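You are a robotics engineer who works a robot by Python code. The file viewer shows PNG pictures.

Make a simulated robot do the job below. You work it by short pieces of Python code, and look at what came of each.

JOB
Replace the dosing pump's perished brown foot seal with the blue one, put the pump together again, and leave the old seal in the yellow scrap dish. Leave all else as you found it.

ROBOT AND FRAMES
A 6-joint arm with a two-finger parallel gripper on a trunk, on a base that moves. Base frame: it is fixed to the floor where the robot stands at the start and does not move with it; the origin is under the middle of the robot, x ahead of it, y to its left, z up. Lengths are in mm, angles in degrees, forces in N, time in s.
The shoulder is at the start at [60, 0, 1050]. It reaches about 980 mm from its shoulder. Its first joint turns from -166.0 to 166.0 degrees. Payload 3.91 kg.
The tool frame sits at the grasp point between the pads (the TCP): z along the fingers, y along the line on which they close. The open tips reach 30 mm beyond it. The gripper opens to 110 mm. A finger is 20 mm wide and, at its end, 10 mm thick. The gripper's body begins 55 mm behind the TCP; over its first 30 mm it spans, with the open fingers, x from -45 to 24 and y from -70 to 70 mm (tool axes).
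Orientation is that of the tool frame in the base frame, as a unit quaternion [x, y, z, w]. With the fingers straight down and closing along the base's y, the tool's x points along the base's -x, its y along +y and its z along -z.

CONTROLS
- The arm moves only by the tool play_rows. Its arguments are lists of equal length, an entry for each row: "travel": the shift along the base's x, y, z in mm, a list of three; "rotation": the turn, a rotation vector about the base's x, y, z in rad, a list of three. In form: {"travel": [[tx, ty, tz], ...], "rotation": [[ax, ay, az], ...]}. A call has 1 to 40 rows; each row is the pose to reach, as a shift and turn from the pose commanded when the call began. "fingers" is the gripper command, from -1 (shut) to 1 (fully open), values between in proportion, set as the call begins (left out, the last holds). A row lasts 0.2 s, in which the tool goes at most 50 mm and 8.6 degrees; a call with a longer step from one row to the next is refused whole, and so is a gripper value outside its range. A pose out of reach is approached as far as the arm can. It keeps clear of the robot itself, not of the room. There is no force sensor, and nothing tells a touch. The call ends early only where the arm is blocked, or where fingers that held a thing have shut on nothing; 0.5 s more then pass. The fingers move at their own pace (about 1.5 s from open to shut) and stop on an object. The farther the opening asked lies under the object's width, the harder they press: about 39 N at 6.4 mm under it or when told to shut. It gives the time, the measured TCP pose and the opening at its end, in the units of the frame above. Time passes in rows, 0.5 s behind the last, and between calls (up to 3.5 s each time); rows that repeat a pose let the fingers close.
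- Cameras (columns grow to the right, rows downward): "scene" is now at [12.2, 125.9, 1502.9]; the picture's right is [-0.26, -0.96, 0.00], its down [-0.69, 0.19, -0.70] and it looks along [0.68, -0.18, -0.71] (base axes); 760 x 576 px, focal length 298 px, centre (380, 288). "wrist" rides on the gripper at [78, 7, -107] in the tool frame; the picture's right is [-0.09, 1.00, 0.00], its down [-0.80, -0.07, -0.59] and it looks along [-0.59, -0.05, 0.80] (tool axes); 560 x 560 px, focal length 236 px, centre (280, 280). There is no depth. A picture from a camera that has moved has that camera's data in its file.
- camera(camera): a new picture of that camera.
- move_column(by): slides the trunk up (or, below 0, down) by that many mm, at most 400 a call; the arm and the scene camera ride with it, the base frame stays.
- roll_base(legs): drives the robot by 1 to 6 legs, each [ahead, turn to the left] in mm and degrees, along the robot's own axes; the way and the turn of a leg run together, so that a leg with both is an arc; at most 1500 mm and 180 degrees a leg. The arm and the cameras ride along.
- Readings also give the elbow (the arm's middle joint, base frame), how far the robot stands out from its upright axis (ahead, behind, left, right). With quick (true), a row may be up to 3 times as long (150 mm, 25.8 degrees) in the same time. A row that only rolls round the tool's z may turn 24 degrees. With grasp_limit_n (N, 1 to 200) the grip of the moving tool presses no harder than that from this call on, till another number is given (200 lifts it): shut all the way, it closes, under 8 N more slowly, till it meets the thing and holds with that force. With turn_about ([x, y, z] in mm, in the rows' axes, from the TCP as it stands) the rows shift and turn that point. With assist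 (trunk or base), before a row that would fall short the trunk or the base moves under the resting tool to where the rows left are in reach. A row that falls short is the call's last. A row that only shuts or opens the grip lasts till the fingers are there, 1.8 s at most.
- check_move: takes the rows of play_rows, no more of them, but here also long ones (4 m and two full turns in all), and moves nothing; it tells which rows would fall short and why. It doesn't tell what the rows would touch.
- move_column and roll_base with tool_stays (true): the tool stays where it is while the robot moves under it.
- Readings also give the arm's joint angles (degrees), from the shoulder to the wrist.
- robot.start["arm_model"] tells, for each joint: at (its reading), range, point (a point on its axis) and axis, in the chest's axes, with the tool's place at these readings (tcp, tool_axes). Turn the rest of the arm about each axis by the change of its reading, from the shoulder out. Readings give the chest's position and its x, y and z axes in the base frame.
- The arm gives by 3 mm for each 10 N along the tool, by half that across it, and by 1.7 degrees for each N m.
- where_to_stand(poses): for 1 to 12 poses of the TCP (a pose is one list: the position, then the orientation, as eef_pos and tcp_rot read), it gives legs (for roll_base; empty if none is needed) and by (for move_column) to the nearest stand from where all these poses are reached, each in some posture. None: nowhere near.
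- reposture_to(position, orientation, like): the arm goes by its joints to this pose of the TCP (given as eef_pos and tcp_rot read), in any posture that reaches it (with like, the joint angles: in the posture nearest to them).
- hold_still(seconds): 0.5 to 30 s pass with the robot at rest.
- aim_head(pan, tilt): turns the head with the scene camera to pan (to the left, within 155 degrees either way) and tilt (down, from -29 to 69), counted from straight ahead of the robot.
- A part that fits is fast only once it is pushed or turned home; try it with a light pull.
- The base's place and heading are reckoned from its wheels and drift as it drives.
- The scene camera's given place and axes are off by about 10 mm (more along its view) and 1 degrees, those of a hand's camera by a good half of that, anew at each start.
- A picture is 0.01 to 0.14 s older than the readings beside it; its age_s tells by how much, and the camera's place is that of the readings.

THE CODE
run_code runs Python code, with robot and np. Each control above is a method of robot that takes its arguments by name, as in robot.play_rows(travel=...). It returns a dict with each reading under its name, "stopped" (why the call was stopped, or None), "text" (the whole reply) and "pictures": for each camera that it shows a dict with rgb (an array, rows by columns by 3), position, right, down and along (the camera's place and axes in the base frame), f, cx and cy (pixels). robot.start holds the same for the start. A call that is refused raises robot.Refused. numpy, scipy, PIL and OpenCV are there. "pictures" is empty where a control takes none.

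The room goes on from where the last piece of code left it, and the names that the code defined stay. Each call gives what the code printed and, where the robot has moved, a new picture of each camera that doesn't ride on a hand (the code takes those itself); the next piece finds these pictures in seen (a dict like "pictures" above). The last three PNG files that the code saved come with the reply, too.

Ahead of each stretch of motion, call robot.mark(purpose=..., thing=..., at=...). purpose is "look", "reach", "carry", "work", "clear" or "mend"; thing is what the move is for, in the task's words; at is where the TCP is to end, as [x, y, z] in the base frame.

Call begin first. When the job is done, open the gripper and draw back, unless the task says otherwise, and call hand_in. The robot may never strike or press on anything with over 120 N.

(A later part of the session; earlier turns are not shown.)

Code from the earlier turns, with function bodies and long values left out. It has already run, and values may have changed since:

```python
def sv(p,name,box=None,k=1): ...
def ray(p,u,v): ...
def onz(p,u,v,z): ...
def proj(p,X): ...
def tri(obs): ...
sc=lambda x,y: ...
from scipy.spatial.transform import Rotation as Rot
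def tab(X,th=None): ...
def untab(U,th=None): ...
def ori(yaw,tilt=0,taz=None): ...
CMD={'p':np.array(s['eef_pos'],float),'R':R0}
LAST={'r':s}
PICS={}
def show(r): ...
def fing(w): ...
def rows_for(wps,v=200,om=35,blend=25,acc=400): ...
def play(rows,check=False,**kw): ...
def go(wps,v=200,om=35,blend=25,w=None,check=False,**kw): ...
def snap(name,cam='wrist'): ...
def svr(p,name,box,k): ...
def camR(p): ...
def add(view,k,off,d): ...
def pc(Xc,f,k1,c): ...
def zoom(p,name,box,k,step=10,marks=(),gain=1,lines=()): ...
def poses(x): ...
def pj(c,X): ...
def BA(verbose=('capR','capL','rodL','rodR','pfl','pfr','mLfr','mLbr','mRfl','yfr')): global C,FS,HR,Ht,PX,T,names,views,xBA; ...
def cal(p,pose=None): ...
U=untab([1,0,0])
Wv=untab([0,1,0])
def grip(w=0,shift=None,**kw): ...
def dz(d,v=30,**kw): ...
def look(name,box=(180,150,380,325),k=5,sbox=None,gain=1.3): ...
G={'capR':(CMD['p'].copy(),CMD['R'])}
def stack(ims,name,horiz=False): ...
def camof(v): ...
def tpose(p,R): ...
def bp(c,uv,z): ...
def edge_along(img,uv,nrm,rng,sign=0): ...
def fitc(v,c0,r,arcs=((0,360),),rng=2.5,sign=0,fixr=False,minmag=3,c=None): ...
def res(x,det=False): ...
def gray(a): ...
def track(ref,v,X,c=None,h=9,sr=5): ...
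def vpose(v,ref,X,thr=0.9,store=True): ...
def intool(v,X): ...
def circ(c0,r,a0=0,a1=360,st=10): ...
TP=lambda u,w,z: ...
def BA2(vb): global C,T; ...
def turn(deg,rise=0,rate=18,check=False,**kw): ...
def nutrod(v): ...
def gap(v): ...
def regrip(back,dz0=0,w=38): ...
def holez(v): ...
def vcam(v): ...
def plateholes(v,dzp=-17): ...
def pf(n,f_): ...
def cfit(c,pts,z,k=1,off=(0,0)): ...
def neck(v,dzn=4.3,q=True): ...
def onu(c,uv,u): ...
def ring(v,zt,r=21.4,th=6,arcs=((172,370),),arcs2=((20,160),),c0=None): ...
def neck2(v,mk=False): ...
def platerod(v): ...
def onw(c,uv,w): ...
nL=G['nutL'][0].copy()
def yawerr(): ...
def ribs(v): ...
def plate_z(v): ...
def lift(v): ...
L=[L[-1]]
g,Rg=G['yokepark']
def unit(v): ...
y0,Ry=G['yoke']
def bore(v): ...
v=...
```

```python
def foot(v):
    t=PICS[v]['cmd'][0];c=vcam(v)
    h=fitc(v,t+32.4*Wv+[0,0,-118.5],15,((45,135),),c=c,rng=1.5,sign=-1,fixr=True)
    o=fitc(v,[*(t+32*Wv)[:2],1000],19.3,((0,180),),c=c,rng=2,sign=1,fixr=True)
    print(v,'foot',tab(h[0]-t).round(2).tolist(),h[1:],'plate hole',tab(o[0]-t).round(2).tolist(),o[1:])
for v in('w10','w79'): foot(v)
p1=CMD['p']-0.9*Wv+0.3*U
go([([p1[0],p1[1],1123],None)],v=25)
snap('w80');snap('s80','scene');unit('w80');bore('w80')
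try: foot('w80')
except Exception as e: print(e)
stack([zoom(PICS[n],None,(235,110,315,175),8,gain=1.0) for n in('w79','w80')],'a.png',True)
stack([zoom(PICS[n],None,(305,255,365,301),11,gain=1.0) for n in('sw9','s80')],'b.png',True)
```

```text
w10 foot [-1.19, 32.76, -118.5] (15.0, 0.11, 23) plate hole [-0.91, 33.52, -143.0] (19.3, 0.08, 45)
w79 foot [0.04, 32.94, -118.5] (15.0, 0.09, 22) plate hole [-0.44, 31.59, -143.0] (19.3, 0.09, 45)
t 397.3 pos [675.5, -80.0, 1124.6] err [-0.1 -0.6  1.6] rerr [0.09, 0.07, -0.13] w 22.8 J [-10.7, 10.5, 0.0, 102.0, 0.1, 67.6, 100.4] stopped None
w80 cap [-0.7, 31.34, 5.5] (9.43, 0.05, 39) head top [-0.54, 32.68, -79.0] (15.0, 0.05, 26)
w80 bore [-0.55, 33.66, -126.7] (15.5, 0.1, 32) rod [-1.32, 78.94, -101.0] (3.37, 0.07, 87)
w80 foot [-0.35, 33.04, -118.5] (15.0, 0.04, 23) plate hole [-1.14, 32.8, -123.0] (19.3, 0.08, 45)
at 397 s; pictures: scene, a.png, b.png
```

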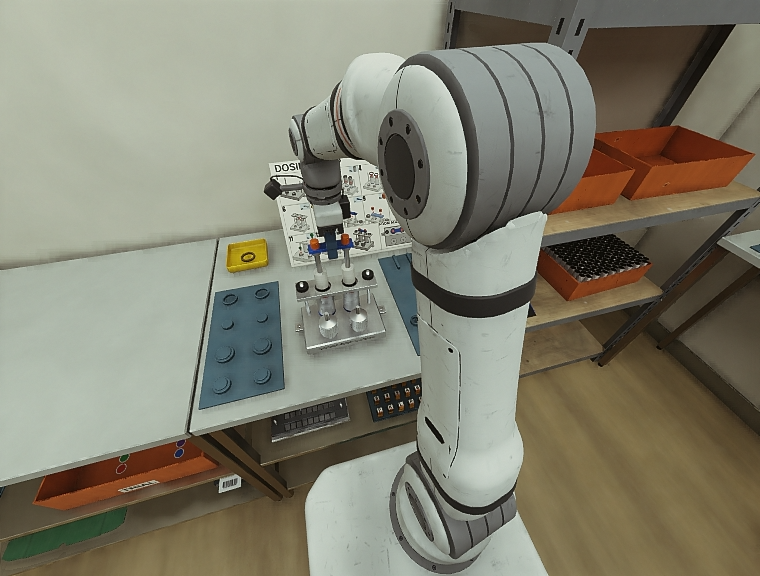

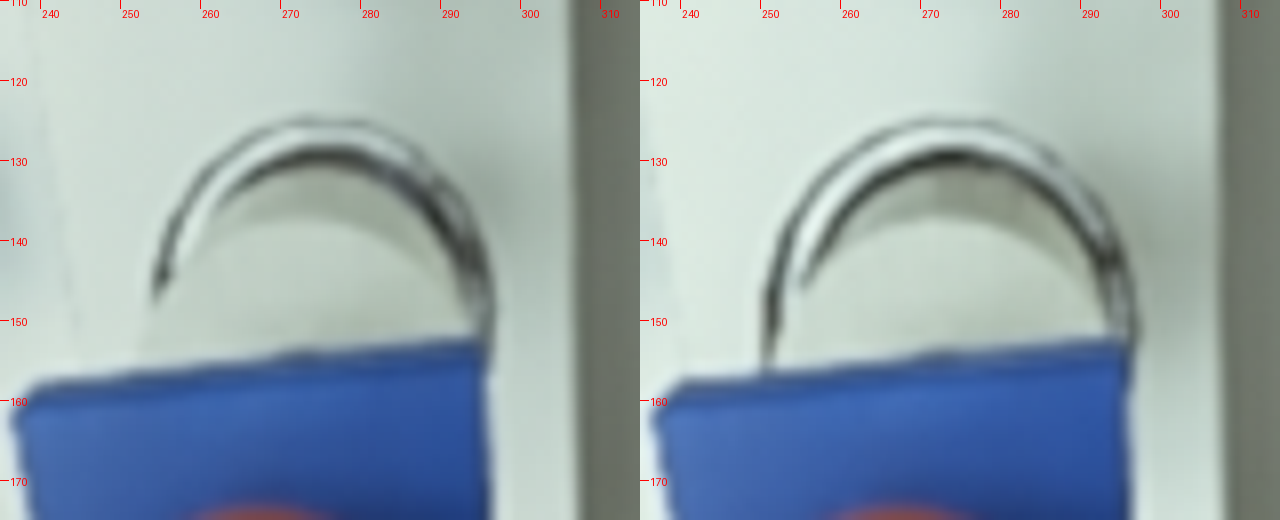

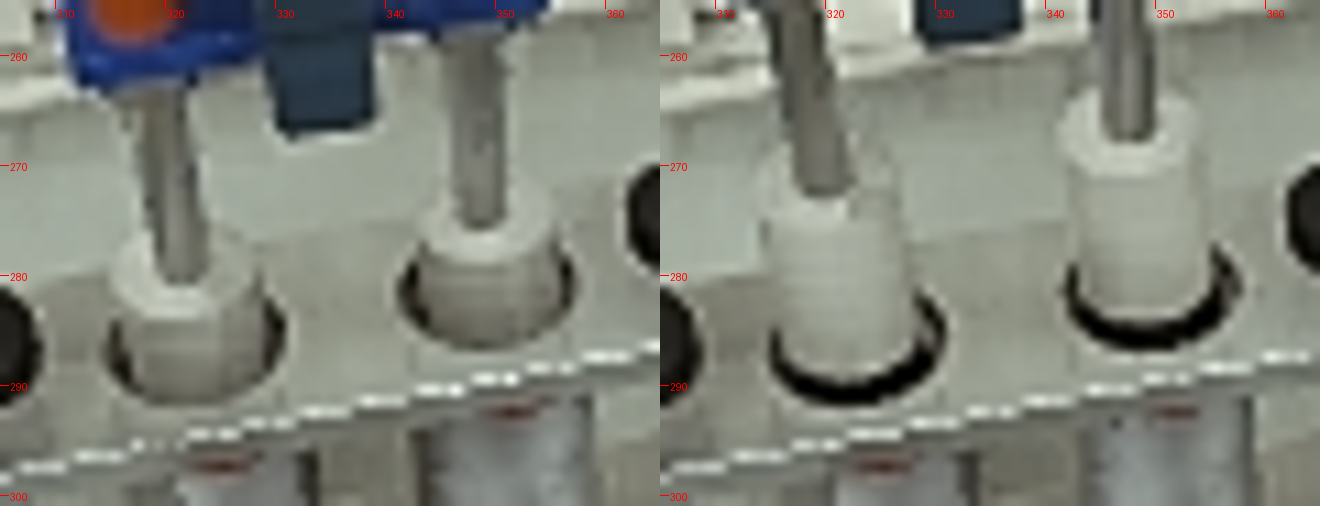

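```python
p1=CMD['p']-0.35*U-0.15*Wv
go([(p1+[0,0,-3],None,12),([p1[0],p1[1],1108],None,12)])
snap('w81');unit('w81')
e=LAST['r']['eef_pos'][2]-1108
if e<3.2:
    go([([p1[0],p1[1],1095],None,30),([p1[0],p1[1],1056],None,45),([p1[0],p1[1],1044.5],None,20)])
snap('w82');unit('w82');snap('s82','scene')
stack([zoom(PICS[n],None,(205,0,335,325),3,gain=1.2,step=20) for n in('w8','w82')],'a.png',True)
stack([zoom(PICS[n],None,(290,250,385,325),7,gain=1.1) for n in('s7','s82')],'b.png',True)
```

```text
t 399.1 pos [675.9, -80.4, 1109.8] err [ 0.7 -0.9  1.8] rerr [0.09, 0.07, -0.13] w 22.8 J [-10.6, 11.0, 0.0, 103.7, 0.1, 65.3, 100.4] stopped None
w81 cap [-0.71, 31.32, 5.5] (9.41, 0.05, 39) head top [-0.44, 32.72, -79.0] (15.0, 0.02, 26)
t 401.6 pos [675.6, -78.4, 1047.2] err [0.4 1.1 2.7] rerr [0.09, 0.07, -0.13] w 22.8 J [-10.7, 14.7, 0.0, 109.4, 0.1, 56.0, 100.4] stopped None
w82 cap [-0.82, 31.31, 5.5] (9.47, 0.06, 40) head top [-0.08, 32.76, -79.0] (15.0, 0.12, 19)
at 402 s; pictures: scene, a.png, b.png
```

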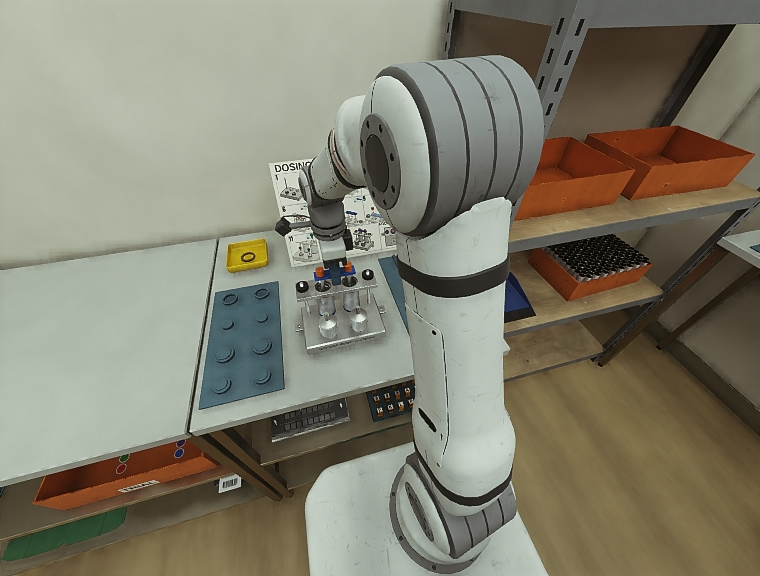

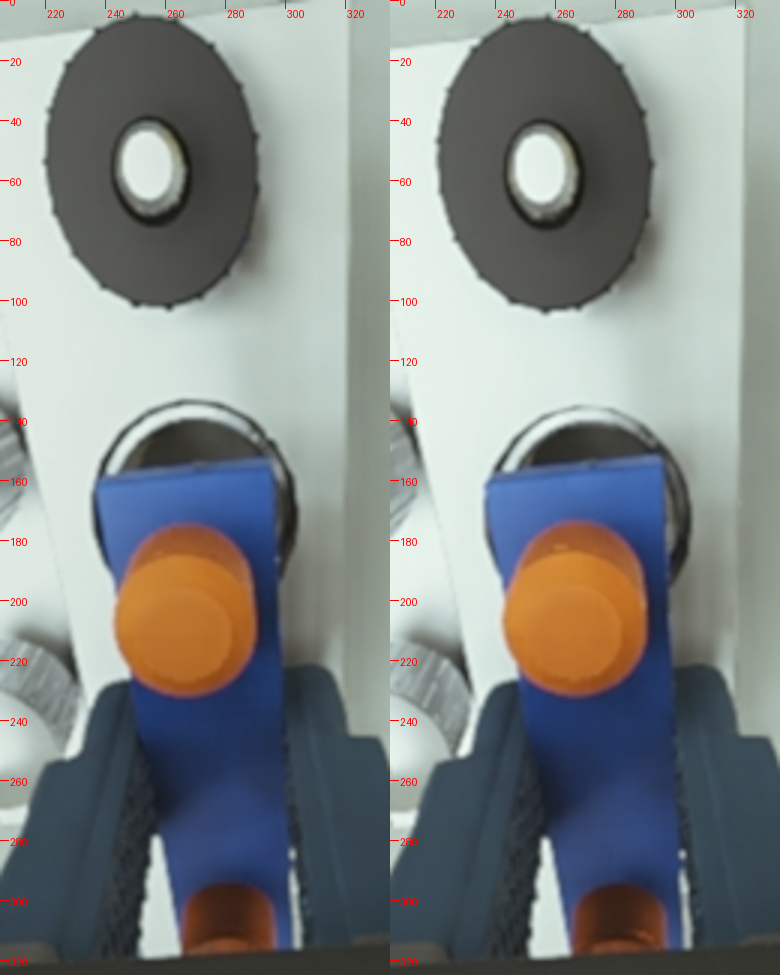

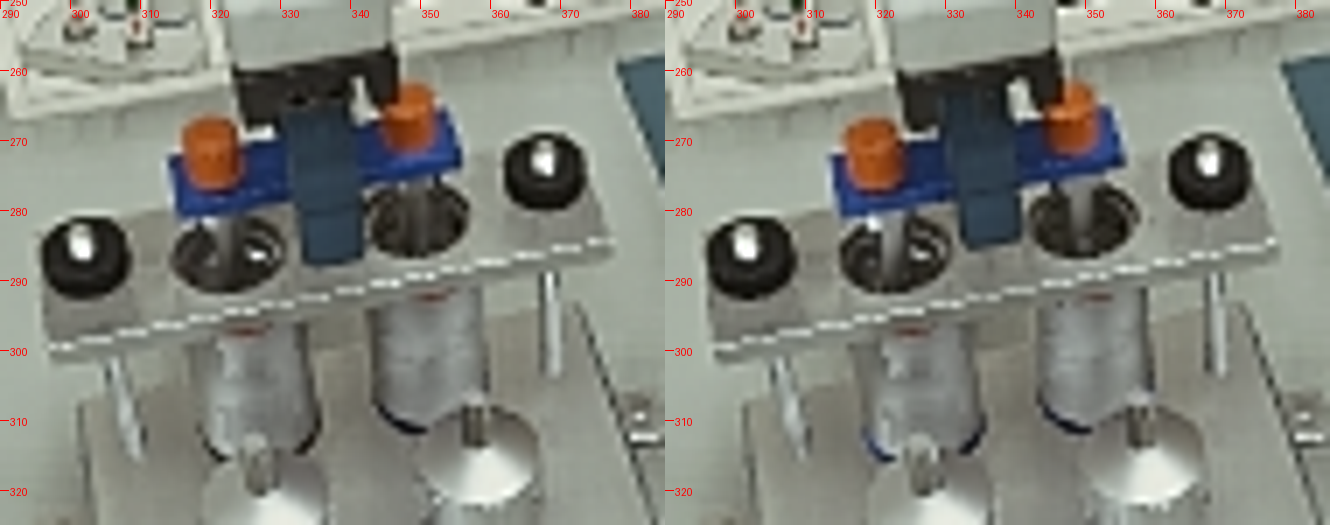

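```python
end=TP(530,-10,1170)
robot.mark(purpose='clear',thing='dosing pump',at=end.tolist())
play([(CMD['p']+[0,0,1.3],CMD['R'])]*2,fingers=fing(50))
if LAST['r']['width']<40: grip(50)
snap('w83')
go([(CMD['p']+[0,0,70],None,90),(end,None,160)],blend=40,w=110)
S=snap('s84','scene')
stack([zoom(PICS[n],None,(290,255,392,358),7,gain=1.1) for n in('s2','s84')],'a.png',True)
stack([zoom(PICS[n],None,(190,145,480,420),2,gain=1.1,step=0) for n in('s2','s84')],'b.png',True)
stack([zoom(PICS[n],None,(205,0,335,325),3,gain=1.2,step=20) for n in('w7','w83')],'c.png',True)
```

```text
t 402.3 pos [675.7, -78.3, 1046.7] err [0.5 1.2 0.9] rerr [0.09, 0.07, -0.13] w 49.9 J [-10.7, 14.7, 0.0, 109.4, 0.1, 55.9, 100.4] stopped None
t 405.4 pos [504.3, -161.9, 1170.7] err [-0.5 -0.   0.7] rerr [0.09, 0.07, -0.13] w 110.0 J [7.7, -11.7, 0.0, 118.9, 0.1, 72.9, 82.1] stopped None
at 405 s; pictures: scene, a.png, b.png, c.png
```

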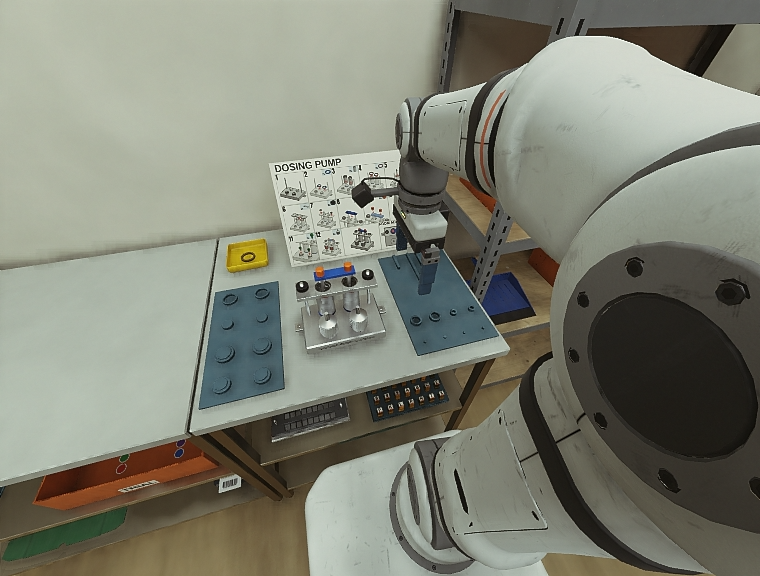

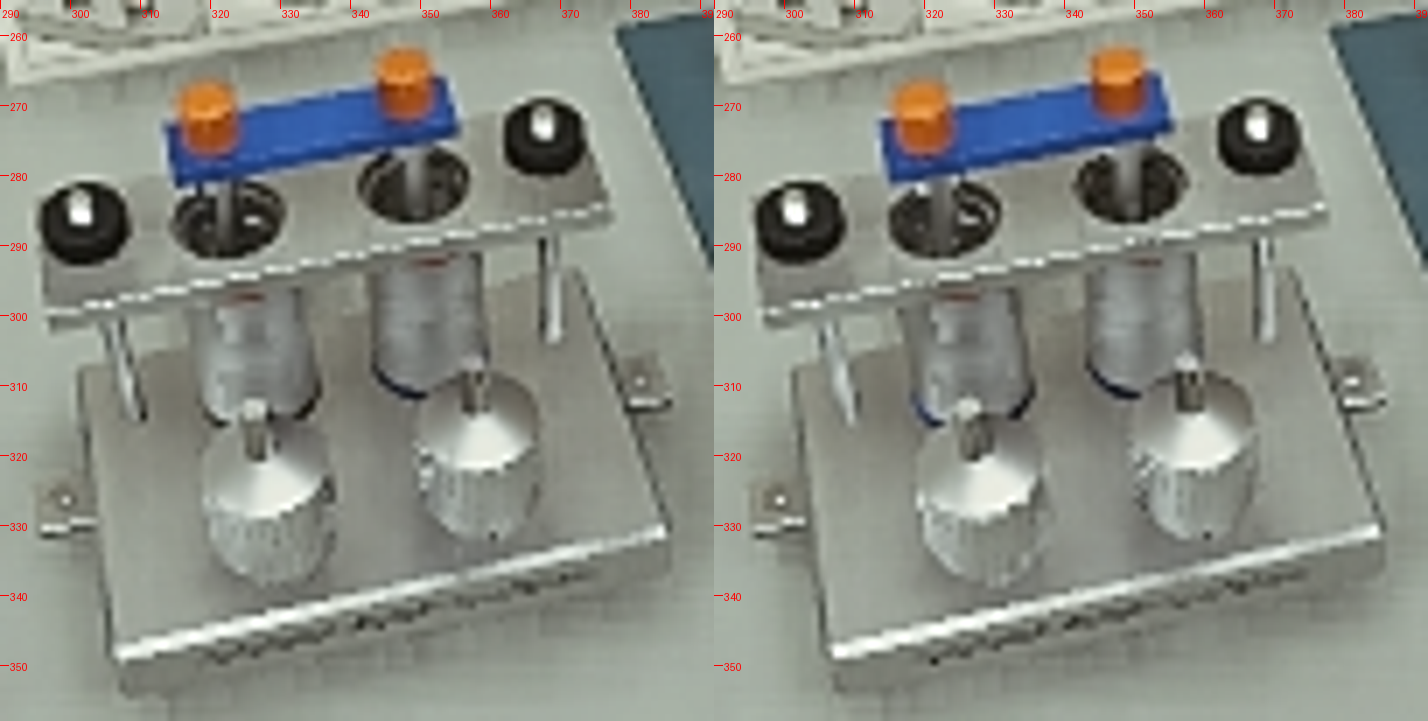

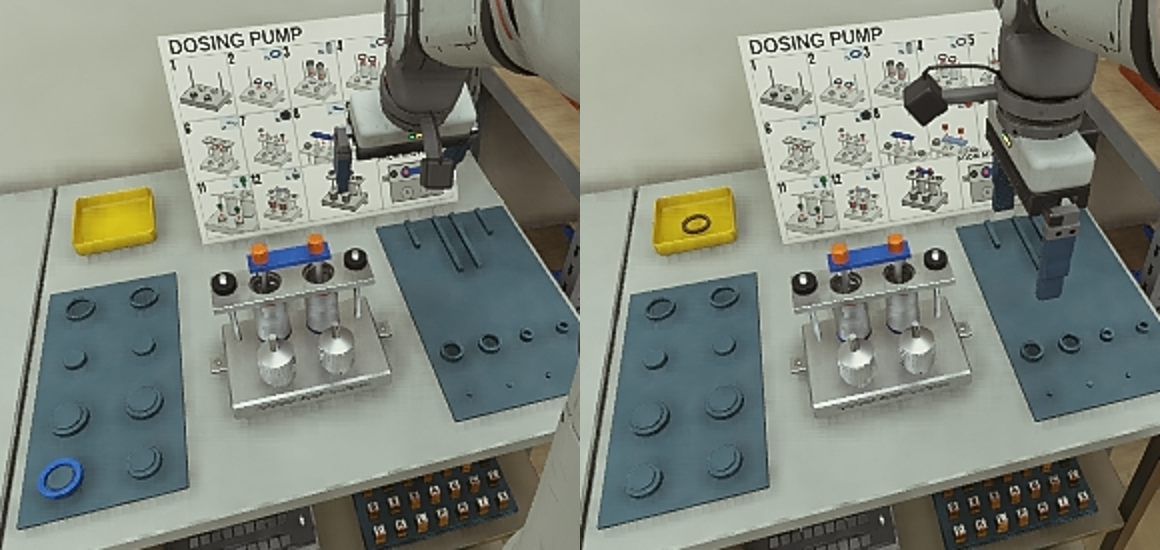

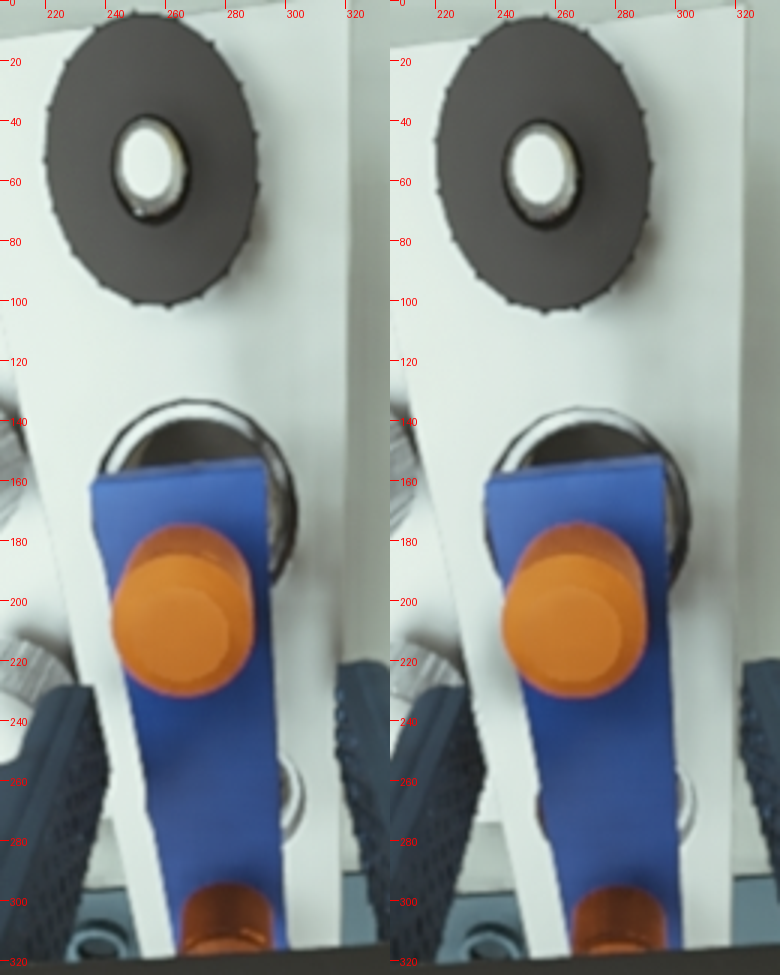

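Request:
hand_in()

```text
Handed in.
```

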